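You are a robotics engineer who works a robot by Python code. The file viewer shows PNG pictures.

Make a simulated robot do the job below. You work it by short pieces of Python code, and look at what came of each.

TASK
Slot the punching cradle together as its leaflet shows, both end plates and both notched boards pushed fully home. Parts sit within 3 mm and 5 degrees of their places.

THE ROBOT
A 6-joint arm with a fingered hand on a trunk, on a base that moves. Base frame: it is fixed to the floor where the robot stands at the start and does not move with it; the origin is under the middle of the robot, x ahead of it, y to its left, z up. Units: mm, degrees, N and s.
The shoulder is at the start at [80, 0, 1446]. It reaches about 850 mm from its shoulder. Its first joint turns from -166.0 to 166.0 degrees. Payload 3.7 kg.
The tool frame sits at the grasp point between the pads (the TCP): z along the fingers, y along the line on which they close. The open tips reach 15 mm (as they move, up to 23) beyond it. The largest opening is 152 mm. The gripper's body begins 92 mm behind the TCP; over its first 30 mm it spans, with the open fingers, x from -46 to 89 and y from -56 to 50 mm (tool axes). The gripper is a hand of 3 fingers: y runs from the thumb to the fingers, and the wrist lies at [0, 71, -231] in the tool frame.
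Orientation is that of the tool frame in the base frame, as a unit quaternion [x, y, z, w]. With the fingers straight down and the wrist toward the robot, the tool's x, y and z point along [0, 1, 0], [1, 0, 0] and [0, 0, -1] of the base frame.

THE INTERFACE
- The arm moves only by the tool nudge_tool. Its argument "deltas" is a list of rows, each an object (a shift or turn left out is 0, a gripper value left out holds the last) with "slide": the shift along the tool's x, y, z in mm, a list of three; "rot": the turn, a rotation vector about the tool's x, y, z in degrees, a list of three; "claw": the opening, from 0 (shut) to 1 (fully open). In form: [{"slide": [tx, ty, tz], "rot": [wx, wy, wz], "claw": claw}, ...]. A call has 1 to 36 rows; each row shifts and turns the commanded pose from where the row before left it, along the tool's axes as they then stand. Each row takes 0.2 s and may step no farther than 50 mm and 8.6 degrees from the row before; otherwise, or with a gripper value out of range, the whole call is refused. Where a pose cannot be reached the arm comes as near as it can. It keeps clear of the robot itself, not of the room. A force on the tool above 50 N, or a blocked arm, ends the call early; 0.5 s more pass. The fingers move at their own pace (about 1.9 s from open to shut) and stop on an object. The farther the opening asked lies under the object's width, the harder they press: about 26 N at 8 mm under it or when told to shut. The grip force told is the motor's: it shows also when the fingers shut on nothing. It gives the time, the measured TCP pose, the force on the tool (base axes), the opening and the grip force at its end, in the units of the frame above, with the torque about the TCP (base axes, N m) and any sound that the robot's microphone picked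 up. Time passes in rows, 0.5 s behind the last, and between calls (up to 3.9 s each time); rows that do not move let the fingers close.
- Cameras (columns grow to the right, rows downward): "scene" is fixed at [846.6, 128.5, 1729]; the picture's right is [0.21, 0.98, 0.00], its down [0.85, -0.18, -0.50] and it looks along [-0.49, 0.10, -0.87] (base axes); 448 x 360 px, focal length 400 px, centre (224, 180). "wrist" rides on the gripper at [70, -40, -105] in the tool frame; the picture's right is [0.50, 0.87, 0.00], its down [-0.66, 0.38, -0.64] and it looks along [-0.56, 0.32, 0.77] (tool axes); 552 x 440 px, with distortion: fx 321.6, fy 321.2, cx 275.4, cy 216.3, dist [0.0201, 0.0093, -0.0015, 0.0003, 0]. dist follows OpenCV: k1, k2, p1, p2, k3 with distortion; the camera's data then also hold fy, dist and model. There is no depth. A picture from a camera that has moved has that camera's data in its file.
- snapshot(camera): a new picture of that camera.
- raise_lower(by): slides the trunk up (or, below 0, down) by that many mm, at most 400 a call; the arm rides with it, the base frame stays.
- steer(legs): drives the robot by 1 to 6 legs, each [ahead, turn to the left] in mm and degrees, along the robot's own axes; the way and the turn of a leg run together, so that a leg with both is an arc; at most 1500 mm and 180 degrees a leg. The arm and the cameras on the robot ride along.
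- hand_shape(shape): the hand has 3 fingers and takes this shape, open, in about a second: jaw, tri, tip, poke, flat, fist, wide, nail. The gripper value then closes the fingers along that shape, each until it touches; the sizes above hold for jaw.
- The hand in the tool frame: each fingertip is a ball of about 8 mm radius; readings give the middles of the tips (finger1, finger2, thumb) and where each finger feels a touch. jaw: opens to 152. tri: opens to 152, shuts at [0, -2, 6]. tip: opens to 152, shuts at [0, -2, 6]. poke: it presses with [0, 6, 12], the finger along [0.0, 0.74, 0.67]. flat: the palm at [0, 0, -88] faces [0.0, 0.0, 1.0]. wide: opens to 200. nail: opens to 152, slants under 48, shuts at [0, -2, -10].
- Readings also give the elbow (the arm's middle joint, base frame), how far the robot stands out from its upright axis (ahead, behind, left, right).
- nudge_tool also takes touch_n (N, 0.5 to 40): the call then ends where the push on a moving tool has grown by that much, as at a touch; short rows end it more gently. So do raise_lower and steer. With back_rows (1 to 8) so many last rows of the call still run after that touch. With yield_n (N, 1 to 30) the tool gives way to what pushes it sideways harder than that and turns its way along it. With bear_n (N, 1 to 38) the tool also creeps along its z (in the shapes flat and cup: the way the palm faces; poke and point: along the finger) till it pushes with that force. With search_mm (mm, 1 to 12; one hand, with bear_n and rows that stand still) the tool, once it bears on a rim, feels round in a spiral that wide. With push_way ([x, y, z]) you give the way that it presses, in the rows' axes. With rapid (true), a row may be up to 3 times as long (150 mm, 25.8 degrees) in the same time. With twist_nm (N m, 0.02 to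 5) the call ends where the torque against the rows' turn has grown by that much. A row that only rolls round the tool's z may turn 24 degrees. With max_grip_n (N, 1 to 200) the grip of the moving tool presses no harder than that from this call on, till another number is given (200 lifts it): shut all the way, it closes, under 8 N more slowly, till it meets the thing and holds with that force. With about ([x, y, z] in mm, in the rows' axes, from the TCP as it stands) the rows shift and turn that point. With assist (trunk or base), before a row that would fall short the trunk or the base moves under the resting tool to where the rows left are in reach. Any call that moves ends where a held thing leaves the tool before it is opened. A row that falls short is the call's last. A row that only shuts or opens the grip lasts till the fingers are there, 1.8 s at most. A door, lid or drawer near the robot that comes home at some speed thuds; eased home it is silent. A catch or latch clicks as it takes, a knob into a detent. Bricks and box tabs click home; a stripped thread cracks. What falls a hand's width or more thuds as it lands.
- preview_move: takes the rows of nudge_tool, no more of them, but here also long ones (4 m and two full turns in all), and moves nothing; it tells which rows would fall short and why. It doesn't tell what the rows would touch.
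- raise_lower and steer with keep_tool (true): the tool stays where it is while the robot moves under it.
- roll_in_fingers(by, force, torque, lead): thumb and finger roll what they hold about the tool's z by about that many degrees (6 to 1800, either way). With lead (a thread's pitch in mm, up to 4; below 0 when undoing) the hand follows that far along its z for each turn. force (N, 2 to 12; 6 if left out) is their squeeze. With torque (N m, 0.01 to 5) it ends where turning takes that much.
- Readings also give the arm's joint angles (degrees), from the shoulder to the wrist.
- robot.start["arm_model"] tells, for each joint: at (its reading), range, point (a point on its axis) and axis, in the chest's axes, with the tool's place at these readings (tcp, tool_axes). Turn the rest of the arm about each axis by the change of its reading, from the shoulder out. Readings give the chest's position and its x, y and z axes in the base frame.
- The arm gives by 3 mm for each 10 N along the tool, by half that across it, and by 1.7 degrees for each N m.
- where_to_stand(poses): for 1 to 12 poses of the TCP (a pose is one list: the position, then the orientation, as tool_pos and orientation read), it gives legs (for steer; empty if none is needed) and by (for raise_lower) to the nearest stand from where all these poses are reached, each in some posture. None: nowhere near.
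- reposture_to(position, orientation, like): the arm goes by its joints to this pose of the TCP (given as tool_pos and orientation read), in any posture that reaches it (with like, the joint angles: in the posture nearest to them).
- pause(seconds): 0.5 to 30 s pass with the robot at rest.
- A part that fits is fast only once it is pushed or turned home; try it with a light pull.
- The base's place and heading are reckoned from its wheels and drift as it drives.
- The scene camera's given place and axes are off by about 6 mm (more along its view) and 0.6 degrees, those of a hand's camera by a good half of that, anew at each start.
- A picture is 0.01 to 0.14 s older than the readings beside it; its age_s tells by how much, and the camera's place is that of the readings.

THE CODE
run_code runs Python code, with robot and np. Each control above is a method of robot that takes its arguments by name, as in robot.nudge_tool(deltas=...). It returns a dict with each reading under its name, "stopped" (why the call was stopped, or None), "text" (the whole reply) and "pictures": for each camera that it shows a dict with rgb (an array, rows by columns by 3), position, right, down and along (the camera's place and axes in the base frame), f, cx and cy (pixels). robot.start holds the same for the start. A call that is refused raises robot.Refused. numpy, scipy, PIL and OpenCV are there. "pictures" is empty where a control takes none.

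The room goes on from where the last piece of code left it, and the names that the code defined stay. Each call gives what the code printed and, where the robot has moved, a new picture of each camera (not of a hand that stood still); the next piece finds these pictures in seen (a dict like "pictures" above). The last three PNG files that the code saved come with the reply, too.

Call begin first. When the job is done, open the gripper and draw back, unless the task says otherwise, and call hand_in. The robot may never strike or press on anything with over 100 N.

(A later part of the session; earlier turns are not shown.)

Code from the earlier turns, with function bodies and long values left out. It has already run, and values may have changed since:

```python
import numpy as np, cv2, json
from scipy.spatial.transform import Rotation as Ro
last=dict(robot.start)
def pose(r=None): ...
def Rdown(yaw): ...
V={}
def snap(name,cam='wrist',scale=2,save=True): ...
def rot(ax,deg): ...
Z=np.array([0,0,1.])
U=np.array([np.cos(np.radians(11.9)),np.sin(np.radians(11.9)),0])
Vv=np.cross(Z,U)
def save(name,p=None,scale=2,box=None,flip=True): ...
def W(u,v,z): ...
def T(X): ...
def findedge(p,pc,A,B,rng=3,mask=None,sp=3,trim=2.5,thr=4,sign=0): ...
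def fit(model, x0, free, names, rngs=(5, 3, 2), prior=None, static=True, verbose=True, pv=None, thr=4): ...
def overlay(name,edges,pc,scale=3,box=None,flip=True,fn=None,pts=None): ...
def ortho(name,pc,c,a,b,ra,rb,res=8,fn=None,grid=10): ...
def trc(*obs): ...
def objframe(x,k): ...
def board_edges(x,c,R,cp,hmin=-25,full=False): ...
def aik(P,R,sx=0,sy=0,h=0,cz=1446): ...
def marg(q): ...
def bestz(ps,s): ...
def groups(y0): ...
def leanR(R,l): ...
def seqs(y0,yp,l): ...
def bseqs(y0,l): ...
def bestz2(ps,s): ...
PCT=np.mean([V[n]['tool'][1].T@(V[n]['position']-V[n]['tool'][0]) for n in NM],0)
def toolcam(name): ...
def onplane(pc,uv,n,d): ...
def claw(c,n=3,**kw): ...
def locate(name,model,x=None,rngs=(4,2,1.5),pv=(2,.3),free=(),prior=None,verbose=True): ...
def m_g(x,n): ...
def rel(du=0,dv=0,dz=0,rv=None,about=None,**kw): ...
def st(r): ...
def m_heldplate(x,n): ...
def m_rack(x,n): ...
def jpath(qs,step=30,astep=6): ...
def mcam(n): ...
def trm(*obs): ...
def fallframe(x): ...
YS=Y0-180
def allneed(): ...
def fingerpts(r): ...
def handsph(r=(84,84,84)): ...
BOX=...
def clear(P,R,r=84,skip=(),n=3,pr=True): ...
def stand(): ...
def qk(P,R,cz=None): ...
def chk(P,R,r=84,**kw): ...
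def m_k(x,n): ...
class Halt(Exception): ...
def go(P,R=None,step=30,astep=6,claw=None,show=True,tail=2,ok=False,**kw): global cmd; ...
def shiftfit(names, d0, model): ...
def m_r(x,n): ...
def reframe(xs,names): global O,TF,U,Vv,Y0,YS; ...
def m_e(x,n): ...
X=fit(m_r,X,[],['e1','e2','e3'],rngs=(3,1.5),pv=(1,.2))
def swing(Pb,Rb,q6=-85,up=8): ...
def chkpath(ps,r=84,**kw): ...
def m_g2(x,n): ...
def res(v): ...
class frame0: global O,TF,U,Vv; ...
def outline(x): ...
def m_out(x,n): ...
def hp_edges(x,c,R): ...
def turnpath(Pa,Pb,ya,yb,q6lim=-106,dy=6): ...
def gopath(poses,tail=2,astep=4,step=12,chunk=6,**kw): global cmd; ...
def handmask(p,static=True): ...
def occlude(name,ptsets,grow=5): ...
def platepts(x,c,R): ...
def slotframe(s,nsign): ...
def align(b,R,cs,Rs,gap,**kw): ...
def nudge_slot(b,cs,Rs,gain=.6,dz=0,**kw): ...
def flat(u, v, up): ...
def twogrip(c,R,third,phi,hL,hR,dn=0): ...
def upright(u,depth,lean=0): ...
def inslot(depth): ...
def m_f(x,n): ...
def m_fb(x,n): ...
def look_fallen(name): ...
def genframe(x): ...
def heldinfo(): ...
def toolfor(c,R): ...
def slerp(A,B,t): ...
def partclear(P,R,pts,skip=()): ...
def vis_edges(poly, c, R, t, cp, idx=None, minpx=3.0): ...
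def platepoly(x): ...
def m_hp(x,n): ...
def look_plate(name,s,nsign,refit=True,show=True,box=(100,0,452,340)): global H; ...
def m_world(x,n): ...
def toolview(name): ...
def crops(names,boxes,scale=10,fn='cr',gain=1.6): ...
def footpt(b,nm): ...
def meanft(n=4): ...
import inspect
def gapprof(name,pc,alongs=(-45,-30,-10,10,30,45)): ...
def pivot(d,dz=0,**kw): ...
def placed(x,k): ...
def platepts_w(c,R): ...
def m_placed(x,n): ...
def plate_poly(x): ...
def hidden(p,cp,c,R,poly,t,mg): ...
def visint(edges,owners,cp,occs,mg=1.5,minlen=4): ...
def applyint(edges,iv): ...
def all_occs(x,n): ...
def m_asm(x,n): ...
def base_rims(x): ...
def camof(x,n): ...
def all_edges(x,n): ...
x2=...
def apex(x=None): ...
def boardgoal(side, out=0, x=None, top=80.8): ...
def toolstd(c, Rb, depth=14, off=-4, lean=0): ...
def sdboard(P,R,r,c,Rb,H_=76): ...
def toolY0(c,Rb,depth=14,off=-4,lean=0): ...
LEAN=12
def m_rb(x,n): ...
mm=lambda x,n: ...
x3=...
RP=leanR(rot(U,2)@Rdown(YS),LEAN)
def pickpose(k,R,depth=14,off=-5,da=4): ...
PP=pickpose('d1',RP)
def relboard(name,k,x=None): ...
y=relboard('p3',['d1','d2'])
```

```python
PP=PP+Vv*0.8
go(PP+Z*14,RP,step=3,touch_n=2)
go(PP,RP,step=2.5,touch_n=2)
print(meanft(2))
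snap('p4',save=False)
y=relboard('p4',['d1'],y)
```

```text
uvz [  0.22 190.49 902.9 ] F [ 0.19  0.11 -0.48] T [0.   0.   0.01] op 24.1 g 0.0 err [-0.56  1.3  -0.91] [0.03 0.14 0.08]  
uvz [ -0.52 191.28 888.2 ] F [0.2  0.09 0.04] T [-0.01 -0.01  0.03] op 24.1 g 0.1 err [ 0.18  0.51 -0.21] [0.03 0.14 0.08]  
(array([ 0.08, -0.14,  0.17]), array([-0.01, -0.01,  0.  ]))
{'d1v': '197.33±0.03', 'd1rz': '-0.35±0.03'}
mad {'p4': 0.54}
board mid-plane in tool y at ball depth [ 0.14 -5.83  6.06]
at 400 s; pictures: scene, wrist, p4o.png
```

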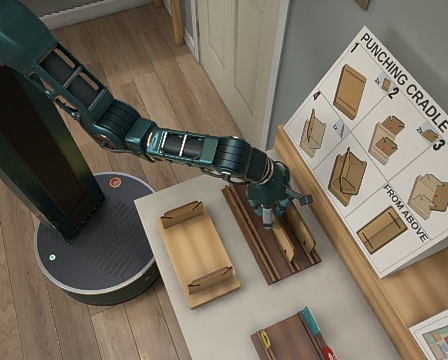

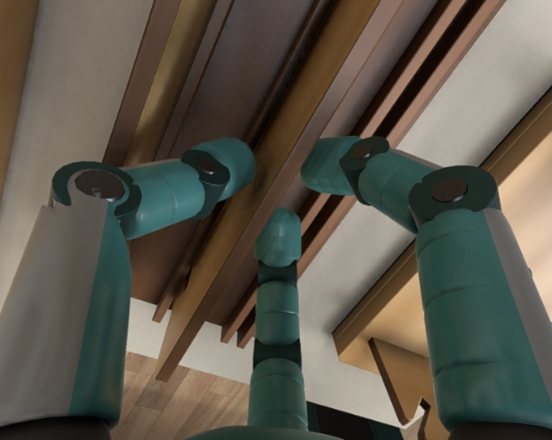

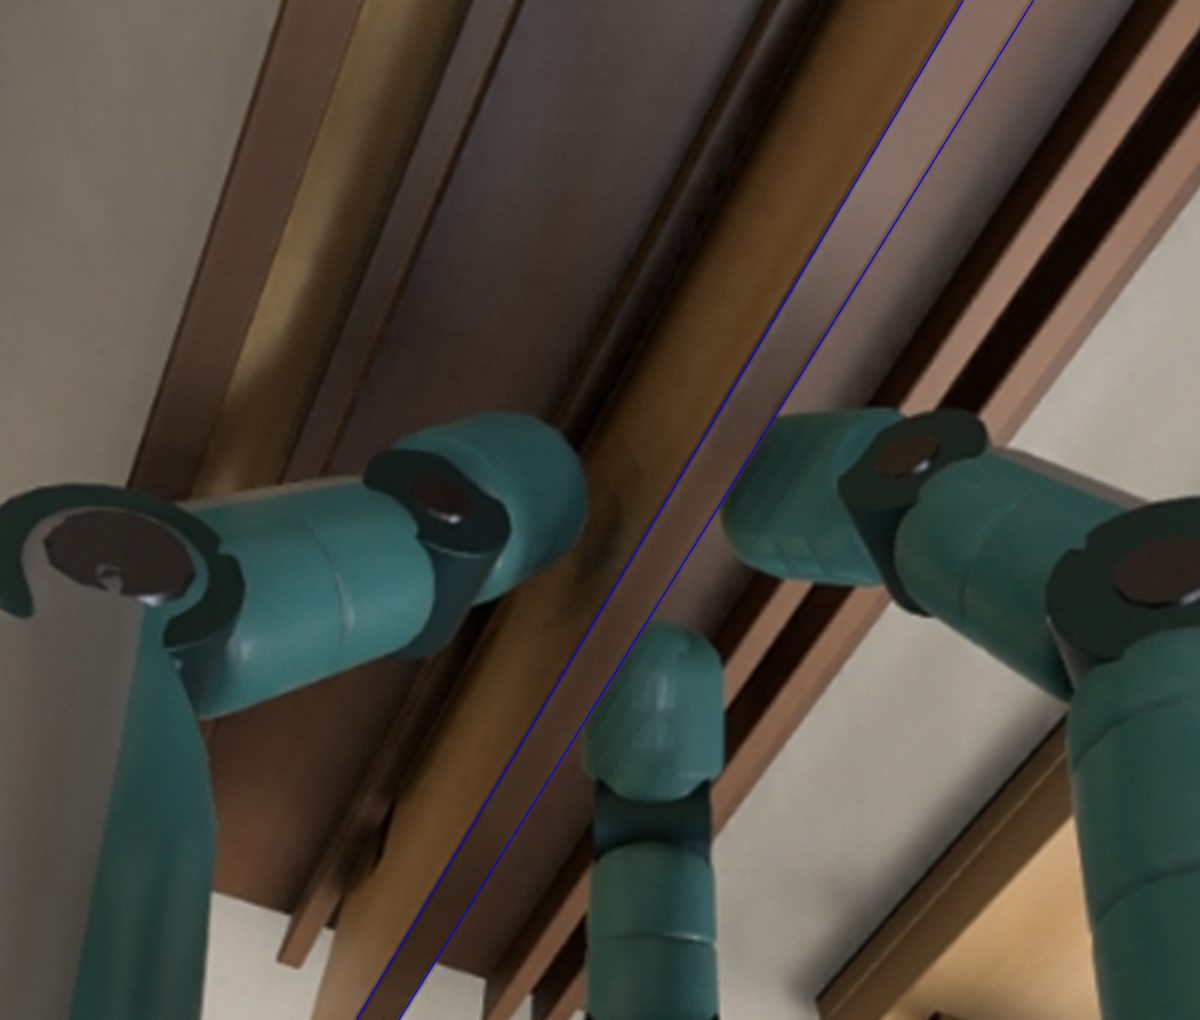

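```python
rel(dv=0.7,step=1)
last.pop('touch',None)
claw(0,8,max_grip_n=9)
print(meanft(2),last.get('touch'))
rel(dz=6,step=1.5)
print(meanft(3),last.get('touch'),last['fingertips'])
snap('p5')
```

```text
uvz [  0.43 193.11 888.  ] F [ 0.54 -0.3  -0.4 ] T [-0.   -0.02 -0.01] op 24.1 g 0.0 err [-0.77 -0.62 -0.01] [0.03 0.14 0.08]  
0 op 8.4 g 9.1 [[6.7, 3.8, 4.2], [-5.8, 4.0, 5.3], [-0.1, -13.4, 6.4]] r [ 7.7   7.05 13.4 ] F [ 0.06  0.06 -0.04] None {'touch': [[3.6, 0.1, 3.3], [-2.9, -1.5, 4.9], [-0.6, -7.4, 5.2]]}
(array([-0.01,  0.18,  0.08]), array([-0.  ,  0.  ,  0.01])) [[5.4, -0.4, 4.0], [-3.4, -1.1, 4.8], [-0.2, -7.8, 5.8]]
uvz [ -1.95 193.06 893.6 ] F [ 0.13 -0.19 -0.67] T [0.   0.01 0.03] op 8.3 g 9.3 err [ 1.61 -0.57  0.39] [0.03 0.14 0.08]  {'touch': [[3.4, -0.4, 5.2], [-5.2, -1.2, 4.8], [-0.7, -7.9, 6.6]]}
(array([-0.09, -0.13, -0.54]), array([-0.02,  0.01,  0.02])) [[3.5, 0.8, 5.2], [-5.0, -0.8, 4.4], [-0.3, -8.6, 5.3]] [[6.7, 3.8, 4.2], [-6.5, 3.8, 5.5], [-0.1, -13.4, 6.4]]
at 409 s; pictures: scene, wrist, p5.png
```

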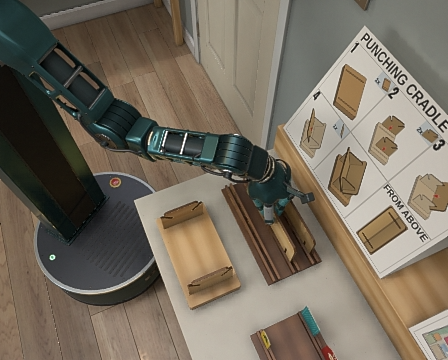

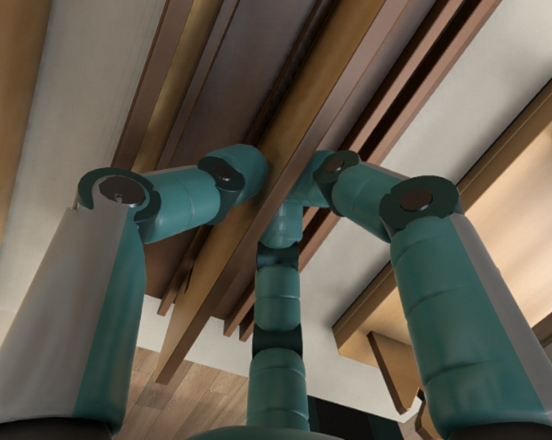

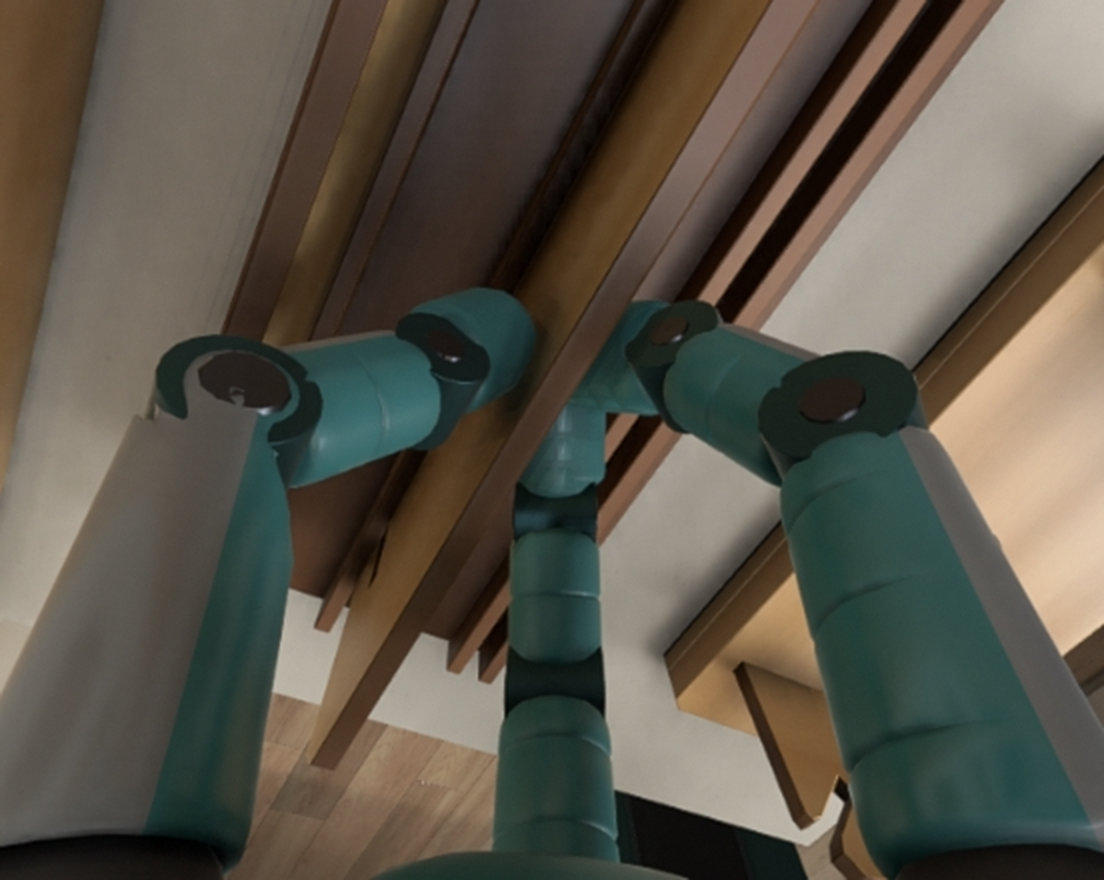

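```python
rel(dz=24,step=3)
print(meanft(2),last.get('touch'))
snap('p6')
```

```text
uvz [  0.08 191.65 918.2 ] F [-0.21 -0.19 -0.73] T [ 0.03 -0.03  0.01] op 8.4 g 8.5 err [-0.42  0.84 -0.21] [0.03 0.14 0.08]  {'touch': [[4.2, 0.0, 4.0], [-3.7, -0.6, 5.3], [-0.1, -7.7, 6.4]]}
(array([ 0.11,  0.12, -0.67]), array([ 0.02, -0.02, -0.01])) [[3.9, -0.3, 3.7], [-3.0, 0.7, 4.7], [0.0, -8.4, 6.1]]
at 412 s; pictures: scene, wrist, p6.png
```

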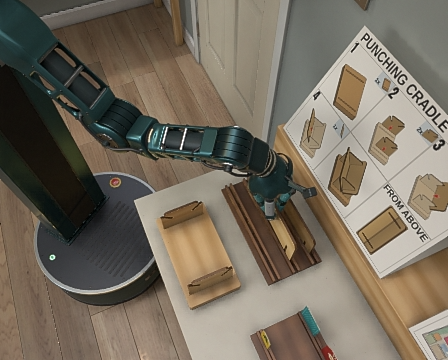

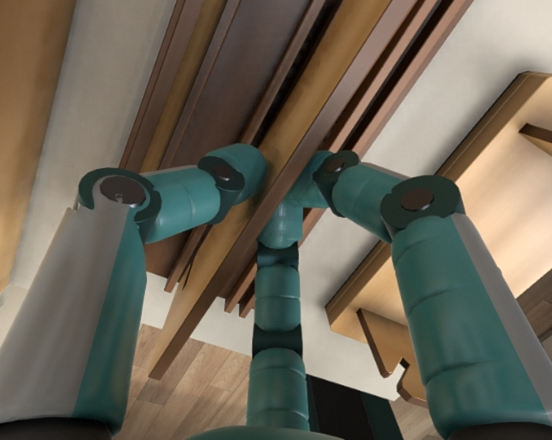

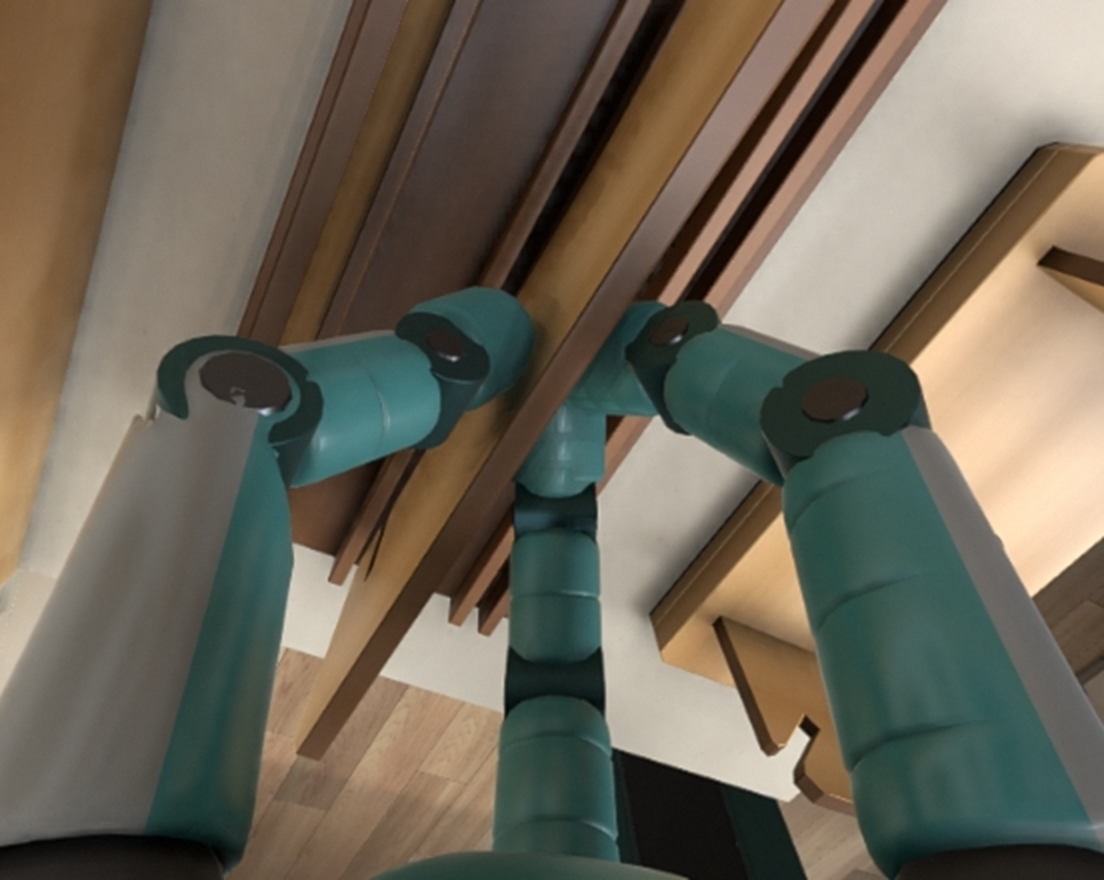

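```python
BOX.pop('d1',None)
D1=objframe(y,'d1')
GB_R=RP.T@D1[1]; GB_c=RP.T@(D1[0]-PP-Vv*0.7)
print(GB_R,GB_c)
rel(dv=-85,dz=4,step=8)
print(meanft(1),last.get('touch'))
snap('p7',save=False); snap('s7',cam='scene',save=False)
save('p7',scale=5,box=(120,180,330,400),flip=False)
save('s7',scale=6,box=(150,130,310,310),flip=False)
```

```text
[[ 0.98 -0.01  0.21]
 [ 0.   -1.   -0.03]
 [ 0.21  0.03 -0.98]] [  0.24  -5.32 -14.4 ]
uvz [  0.66 106.52 920.9 ] F [-0.09 -0.4  -0.37] T [-0.01 -0.02  0.01] op 7.7 g 8.7 err [-1.    0.97  1.09] [0.03 0.14 0.08]  {'touch': [[3.9, 0.2, 5.7], [-3.3, 0.2, 5.5], [0.1, -8.0, 5.4]]}
(array([-0.22,  0.22, -0.64]), array([ 0.02, -0.05, -0.03])) [[3.6, 0.2, 5.4], [-4.0, -0.6, 5.3], [0.5, -7.6, 6.1]]
at 415 s; pictures: scene, wrist, p7.png, s7.png
```

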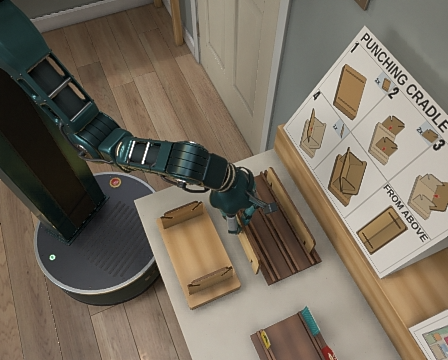

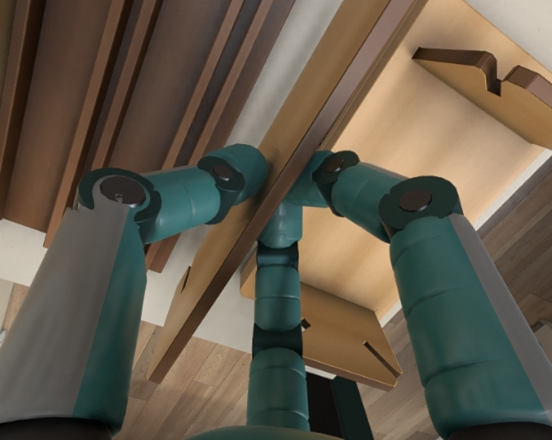

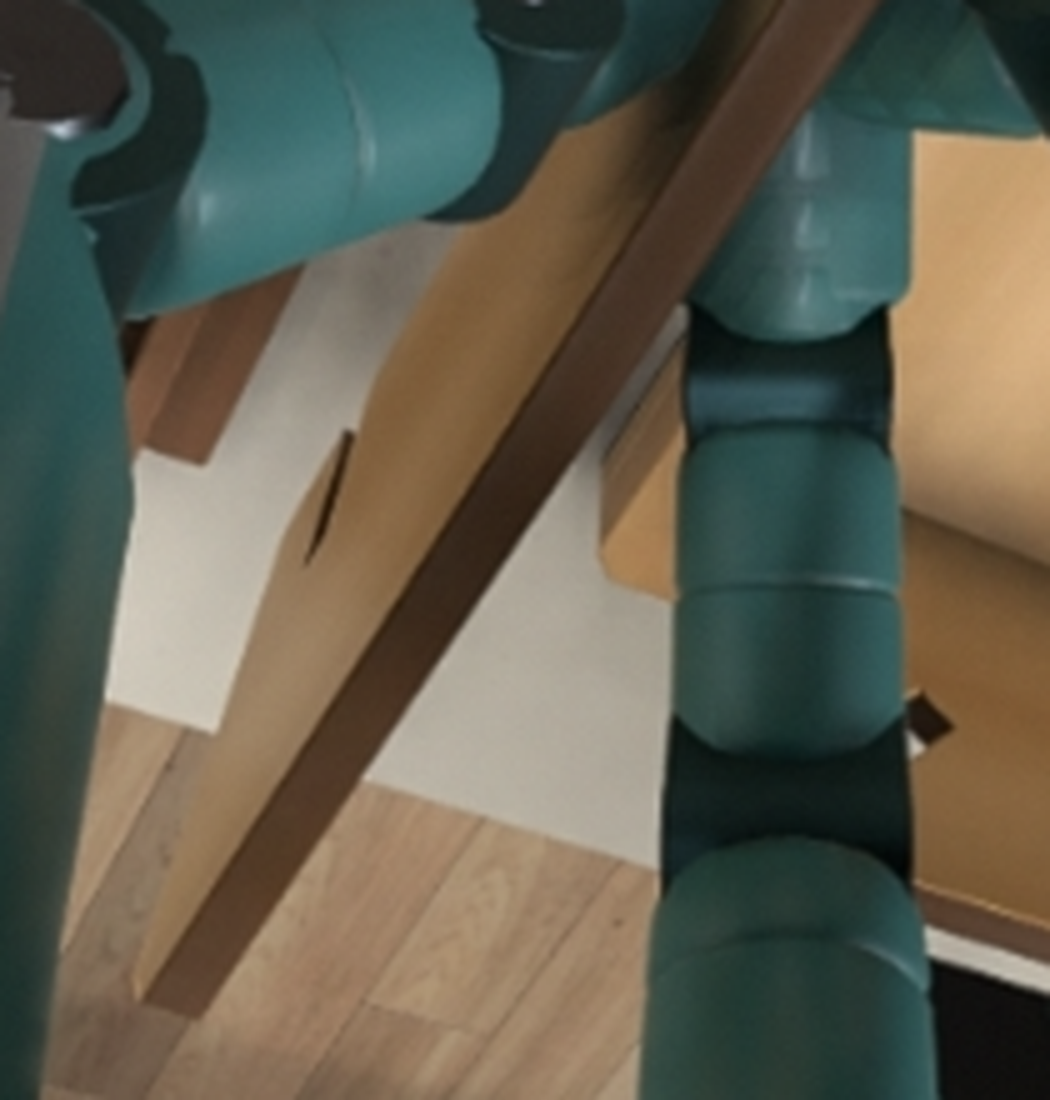

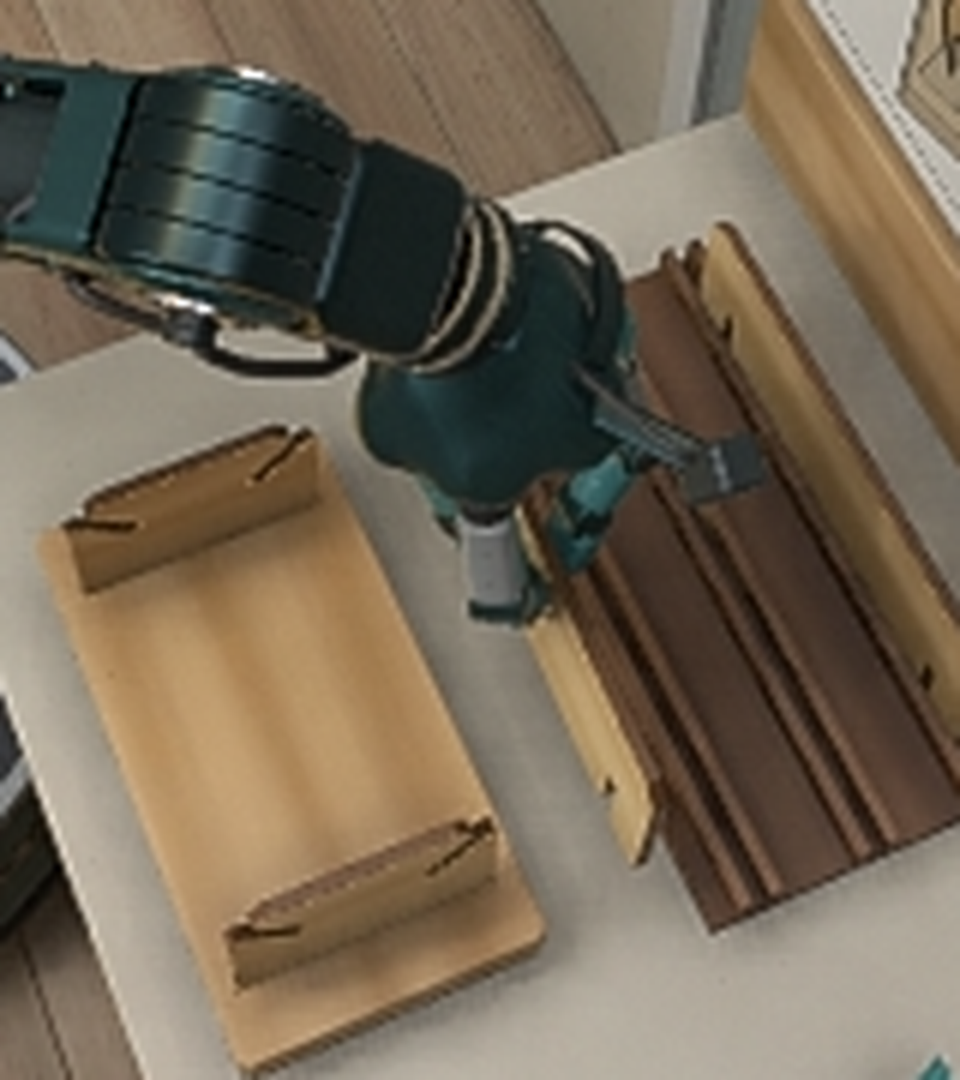

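```python
X.update(dh=74.6,nt=46.5,nw=6.3,nf=1.8,nfd=5.5,dc=7.0,dcb=2.5)
def board_poly(x):
    L=x['dl']/2; s=x['S']/2; w=x['nw']/2; Hh=x['dh']
    half=[(L-x['dc'],0),(L,-x['dc']),(L,-Hh+x['dcb']),(L-x['dcb'],-Hh),(s+w+x['nf'],-Hh),(s+w,-Hh+x['nfd']),(s+w,-x['nt']),(s-w,-x['nt']),(s-w,-Hh+x['nfd']),(s-w-x['nf'],-Hh)]
    return np.array(half+[(-a,h) for a,h in half[::-1]],np.float32)
def board_E(x,c,R,cp,which=None):
    pl=board_poly(x).astype(float)
    L=x['dl']/2; s=x['S']/2; w=x['nw']/2; Hh=x['dh']; t=x['dt']/2
    q=R.T@(cp-c); sn=np.sign(q[1])
    p=lambda a,h,y=None:c+R@np.array([a,sn*t if y is None else y,h])
    E=[(p(-L+9,0),p(L-9,0),'top'),(p(-L+9,0,-sn*t),p(L-9,0,-sn*t),'topback'),(p(-s+10,-Hh),p(s-10,-Hh),'bot')]
    for g,nm in ((-1,'N'),(1,'F')):
        E+=[(p(g*L,-10),p(g*L,-Hh+7),'side'+nm),
            (p(g*(L-x['dc']),0,-t+0.8),p(g*(L-x['dc']),0,t-0.8),'end'+nm),
            (p(g*s-w,-x['nt']-2),p(g*s-w,-Hh+7),'nA'+nm),(p(g*s+w,-x['nt']-2),p(g*s+w,-Hh+7),'nB'+nm),
            (p(g*s-w+.7,-x['nt']),p(g*s+w-.7,-x['nt']),'nT'+nm),
            (p(g*(s+w+4),-Hh),p(g*(L-6),-Hh),'bo'+nm),
            (p(g*(L-x['dc']+1),-1),p(g*(L-1),-x['dc']+1),'ch'+nm),
            (p(g*L,-10,-sn*t),p(g*L,-Hh+7,-sn*t),'sideb'+nm)]
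    return [e for e in E if which is None or e[2] in which]
PIV=np.array([0,-4.5,5.0])
BF=['ga','gn','gh','grx','gry','grz']
def heldB(x):
    Rr=GB_R@Ro.from_rotvec(np.radians([x['grx'],x['gry'],x['grz']])).as_matrix()@GB_R.T
    return PIV+Rr@(GB_c-PIV)+GB_R@np.array([x['ga'],x['gn'],x['gh']]),Rr@GB_R
HB=dict(X); HB.update({k:0.0 for k in BF})
WSET=['top','topback','bot','sideN','endN']
def m_hb(x,n):
    c,R=heldB(x); return board_E(x,c,R,PCT,WSET)
def polyedges(c,R,poly,t):
    E=[]
    for i in range(len(poly)):
        a,b=poly[i],poly[(i+1)%len(poly)]
        E.append((c+R@np.array([a[0],t,a[1]]),c+R@np.array([b[0],t,b[1]]),'s'))
    return E
print(toolview('p7'))
HB['grz']=-2
tn='p7t'
overlay('p7',m_hb(HB,tn),toolcam('p7'),scale=3,box=(120,0,460,400),flip=False)
```

```text
p7t
at 415 s; pictures: p7o.png
```

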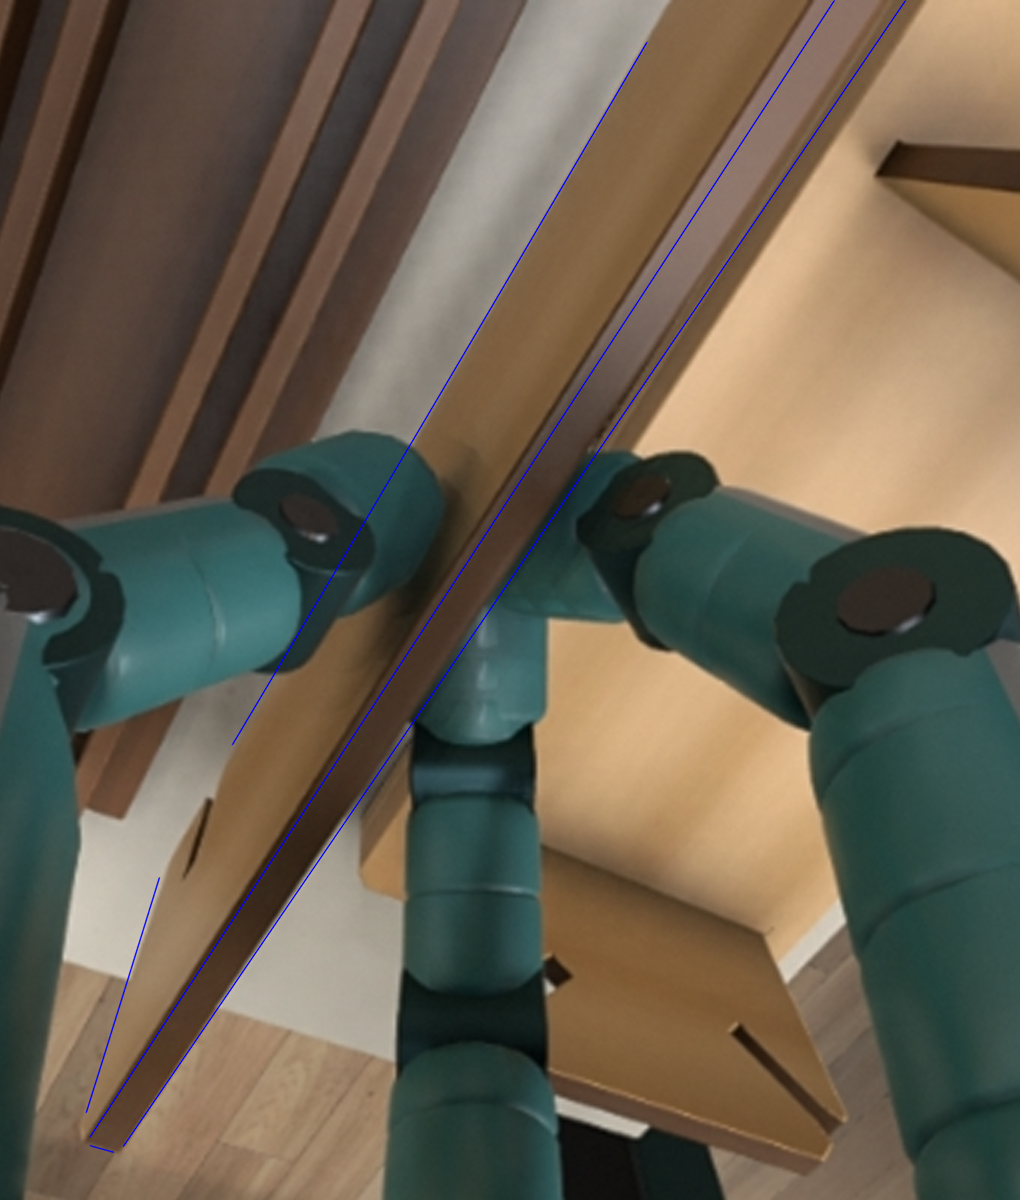

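```python
HB['grz']=-1.5; HB['gn']=0.5
WSET=['top','topback','bot','sideN']
pri={'ga':1.5,'gh':1.5,'gry':0.7}
HB0=dict(HB)
HB=fit(m_hb,HB0,BF,['p7t'],rngs=(7,5,3,2,1.5),static=False,prior=pri)
c,R=heldB(HB)
overlay('p7',polyedges(c,R,board_poly(HB),HB['dt']/2)+m_hb(HB,'p7t'),toolcam('p7'),scale=6,box=(130,210,280,400),flip=False,fn='z1')
overlay('p7',m_hb(HB,'p7t'),toolcam('p7'),scale=3,box=(120,0,460,400),flip=False)
# notch geometry from rack pictures
def m_rk(x,n):
    c,R=objframe(x,'d1'); cp=mcam(n)['position']
    return board_E(x,c,R,cp,['top','sideN','sideF','nBN','nTN','nBF','nTF','nAN','nAF'])
xr=dict(X); xr['dh']=70
overlay('n10',m_rk(xr,'n10'),mcam('n10'),scale=5,box=(165,320,420,440),fn='z2')
```

```text
{'ga': '4.50±1.94', 'gn': '1.22±0.20', 'gh': '2.34±0.83', 'grx': '-1.40±0.10', 'gry': '0.97±0.41', 'grz': '-1.76±0.11'}
mad {'p7t': 0.49}
at 415 s; pictures: z1.png, p7o.png, z2.png
```

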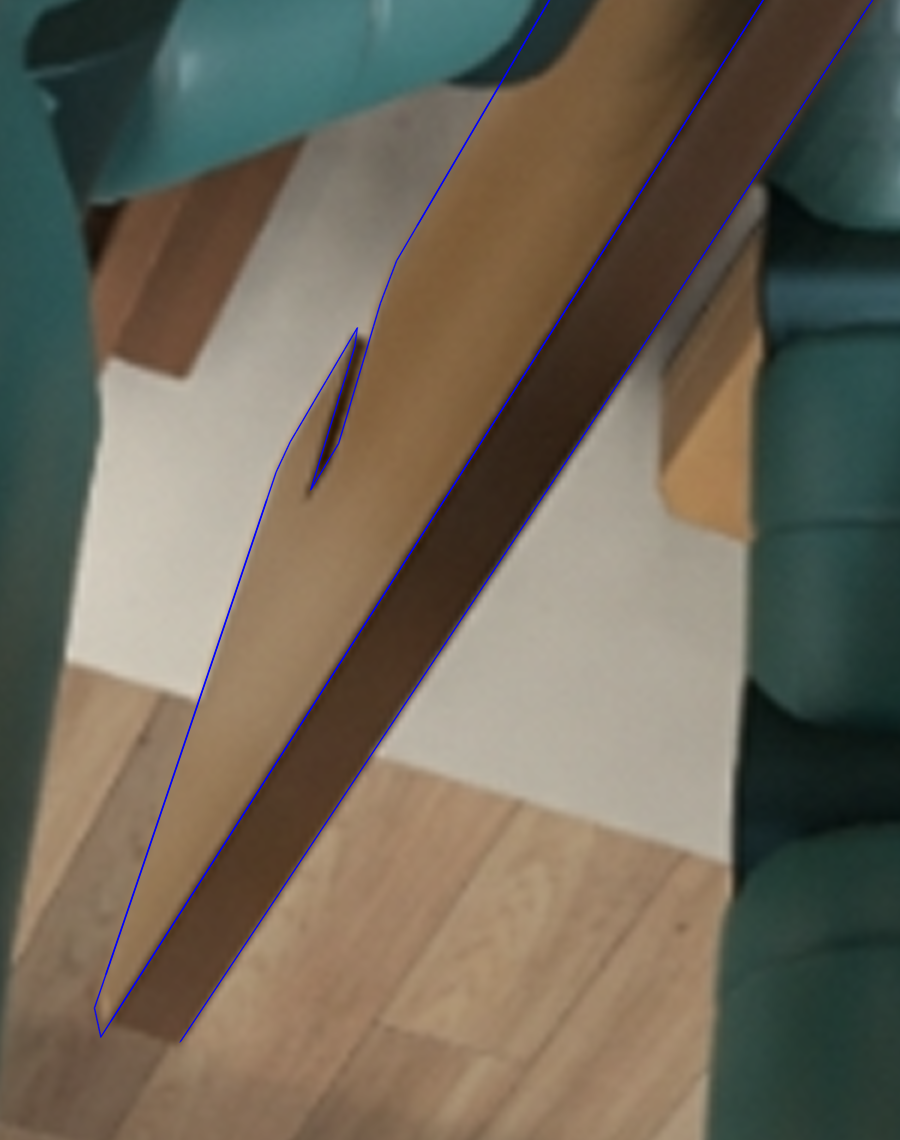

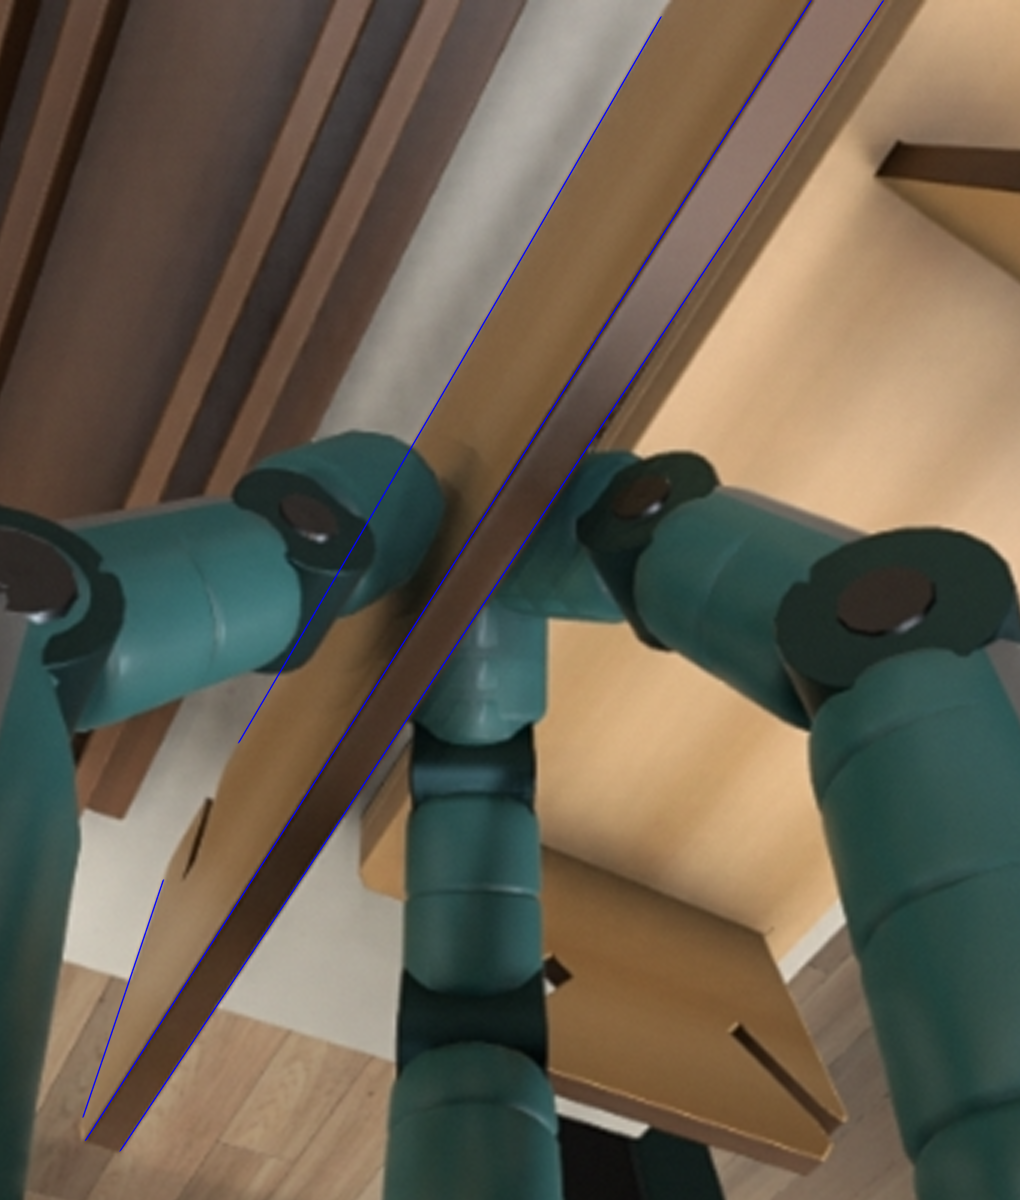

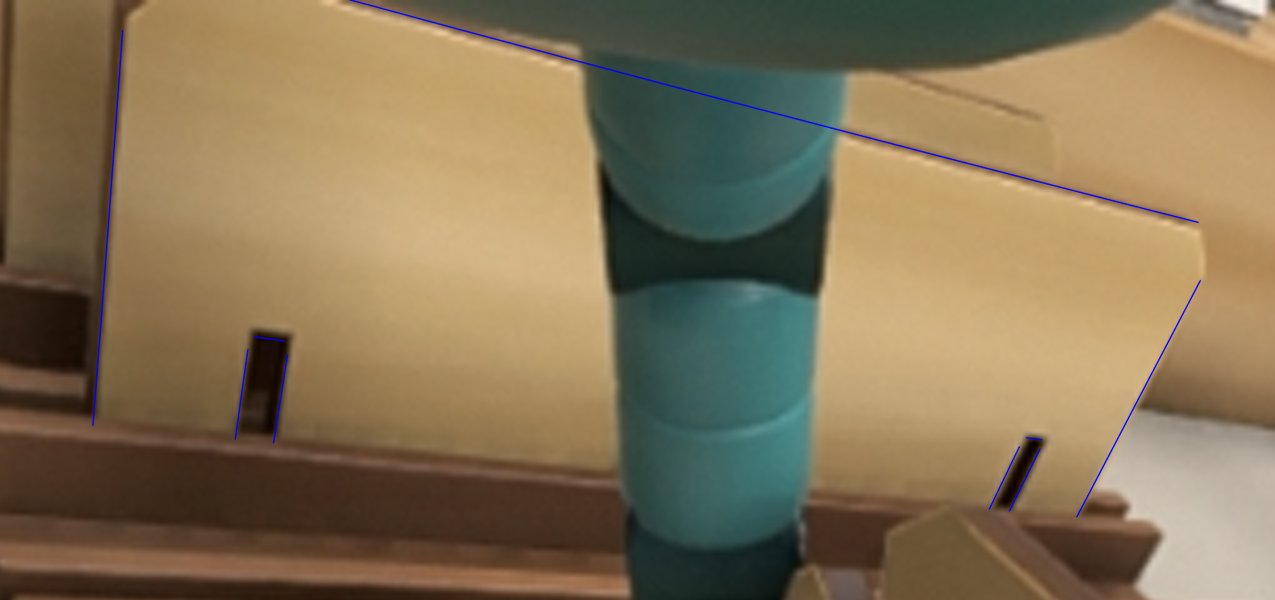

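```python
def m_rk(x,n):
    c,R=objframe(x,'d1'); cp=mcam(n)['position']
    E=board_E(x,c,R,cp,['top','topback','sideN','sidebN','sideF','nBN','nTN','nBF','nTF','nAN','nAF','chN','chF'])
    if n=='n10': E=[e for e in E if e[2] not in ('topback',)]
    return E
xr=dict(X); xr['dh']=67; xr['nt']=45; xr['dt']=5.55
xr=fit(m_rk,xr,['d1u','d1z','d1v','d1rx','d1rz','nt','nw','dc','dl'],['n10','n11'],rngs=(3,2,1.5,1.2),pv=(1.5,0.2),static=True,prior={'dl':0.5,'d1v':1,'d1rx':0.5})
overlay('n11',m_rk(xr,'n11'),camof(xr,'n11'),scale=6,box=(180,270,400,390),fn='z2')
# scene camera
print({k:np.round(v,2) if not isinstance(v,np.ndarray) or v.size<10 else None for k,v in V['s7'].items() if k not in('rgb','pose')})
def m_sc(x,n):
    c,R=objframe(x,'d2'); cp=mcam(n)['position']
    return m_asm(x,n)+board_E(x,c,R,cp,['top','topback'])
overlay('s7',m_sc(X,'s7'),mcam('s7'),scale=7,box=(150,155,330,315),flip=False,fn='z3')
```

```text
code18:75: RuntimeWarning: invalid value encountered in sqrt
  sd=np.sqrt(np.diag(np.linalg.pinv(s.jac.T@s.jac)))*.3
{'d1u': '5.85±1.94', 'd1z': '886.18±2.59', 'd1v': '214.00±2.58', 'd1rx': '0.91±0.65', 'd1rz': '-7.07±0.65', 'nt': '2024.97±nan', 'nw': '38716.19±nan', 'dc': '9.08±0.69', 'dl': '219.14±0.58'}
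mad {'n10': 0.11, 'n11': 0.27}
Traceback (most recent call last):
  File "code133", line 10, in <module>
    print({k:np.round(v,2) if not isinstance(v,np.ndarray) or v.size<10 else None for k,v in V['s7'].items() if k not in('rgb','pose')})
             ~~~~~~~~^^^^^
ValueError: setting an array element with a sequence. The requested array has an inhomogeneous shape after 2 dimensions. The detected shape was (2, 3) + inhomogeneous part.
at 415 s; pictures: z2.png
```

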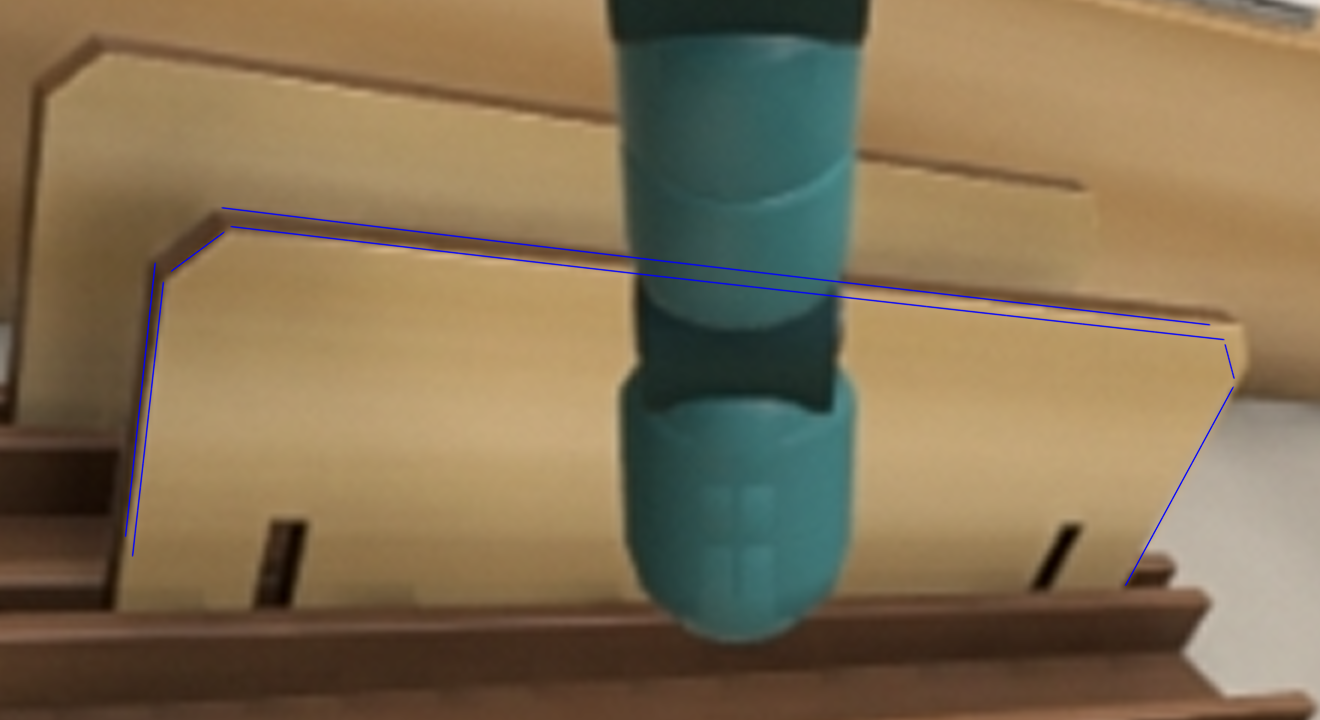

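```python
c,R=objframe(X,'d1')
cf=c-R[:,1]*2.75
pc=camof(x2,'n11')
ortho('n11',pc,cf,R[:,0],R[:,2],(-120,-60),(-70,10),res=12,fn='z1',grid=5)
ortho('n11',pc,cf,R[:,0],R[:,2],(60,120),(-70,10),res=12,fn='z2',grid=5)
def m_sc(x,n):
    c,R=objframe(x,'d2'); cp=mcam(n)['position']
    return m_asm(x,n)+board_E(x,c,R,cp,['top','topback'])
overlay('s7',m_sc(X,'s7'),mcam('s7'),scale=7,box=(150,155,330,315),flip=False,fn='z3')
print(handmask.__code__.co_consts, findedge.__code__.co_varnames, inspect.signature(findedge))
```

```text
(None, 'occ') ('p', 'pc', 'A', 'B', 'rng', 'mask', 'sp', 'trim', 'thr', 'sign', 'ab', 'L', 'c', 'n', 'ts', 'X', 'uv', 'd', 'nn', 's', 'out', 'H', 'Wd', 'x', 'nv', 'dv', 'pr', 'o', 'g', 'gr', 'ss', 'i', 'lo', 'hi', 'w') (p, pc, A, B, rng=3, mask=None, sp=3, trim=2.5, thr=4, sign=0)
at 415 s; pictures: z1.png, z2.png, z3.png
```

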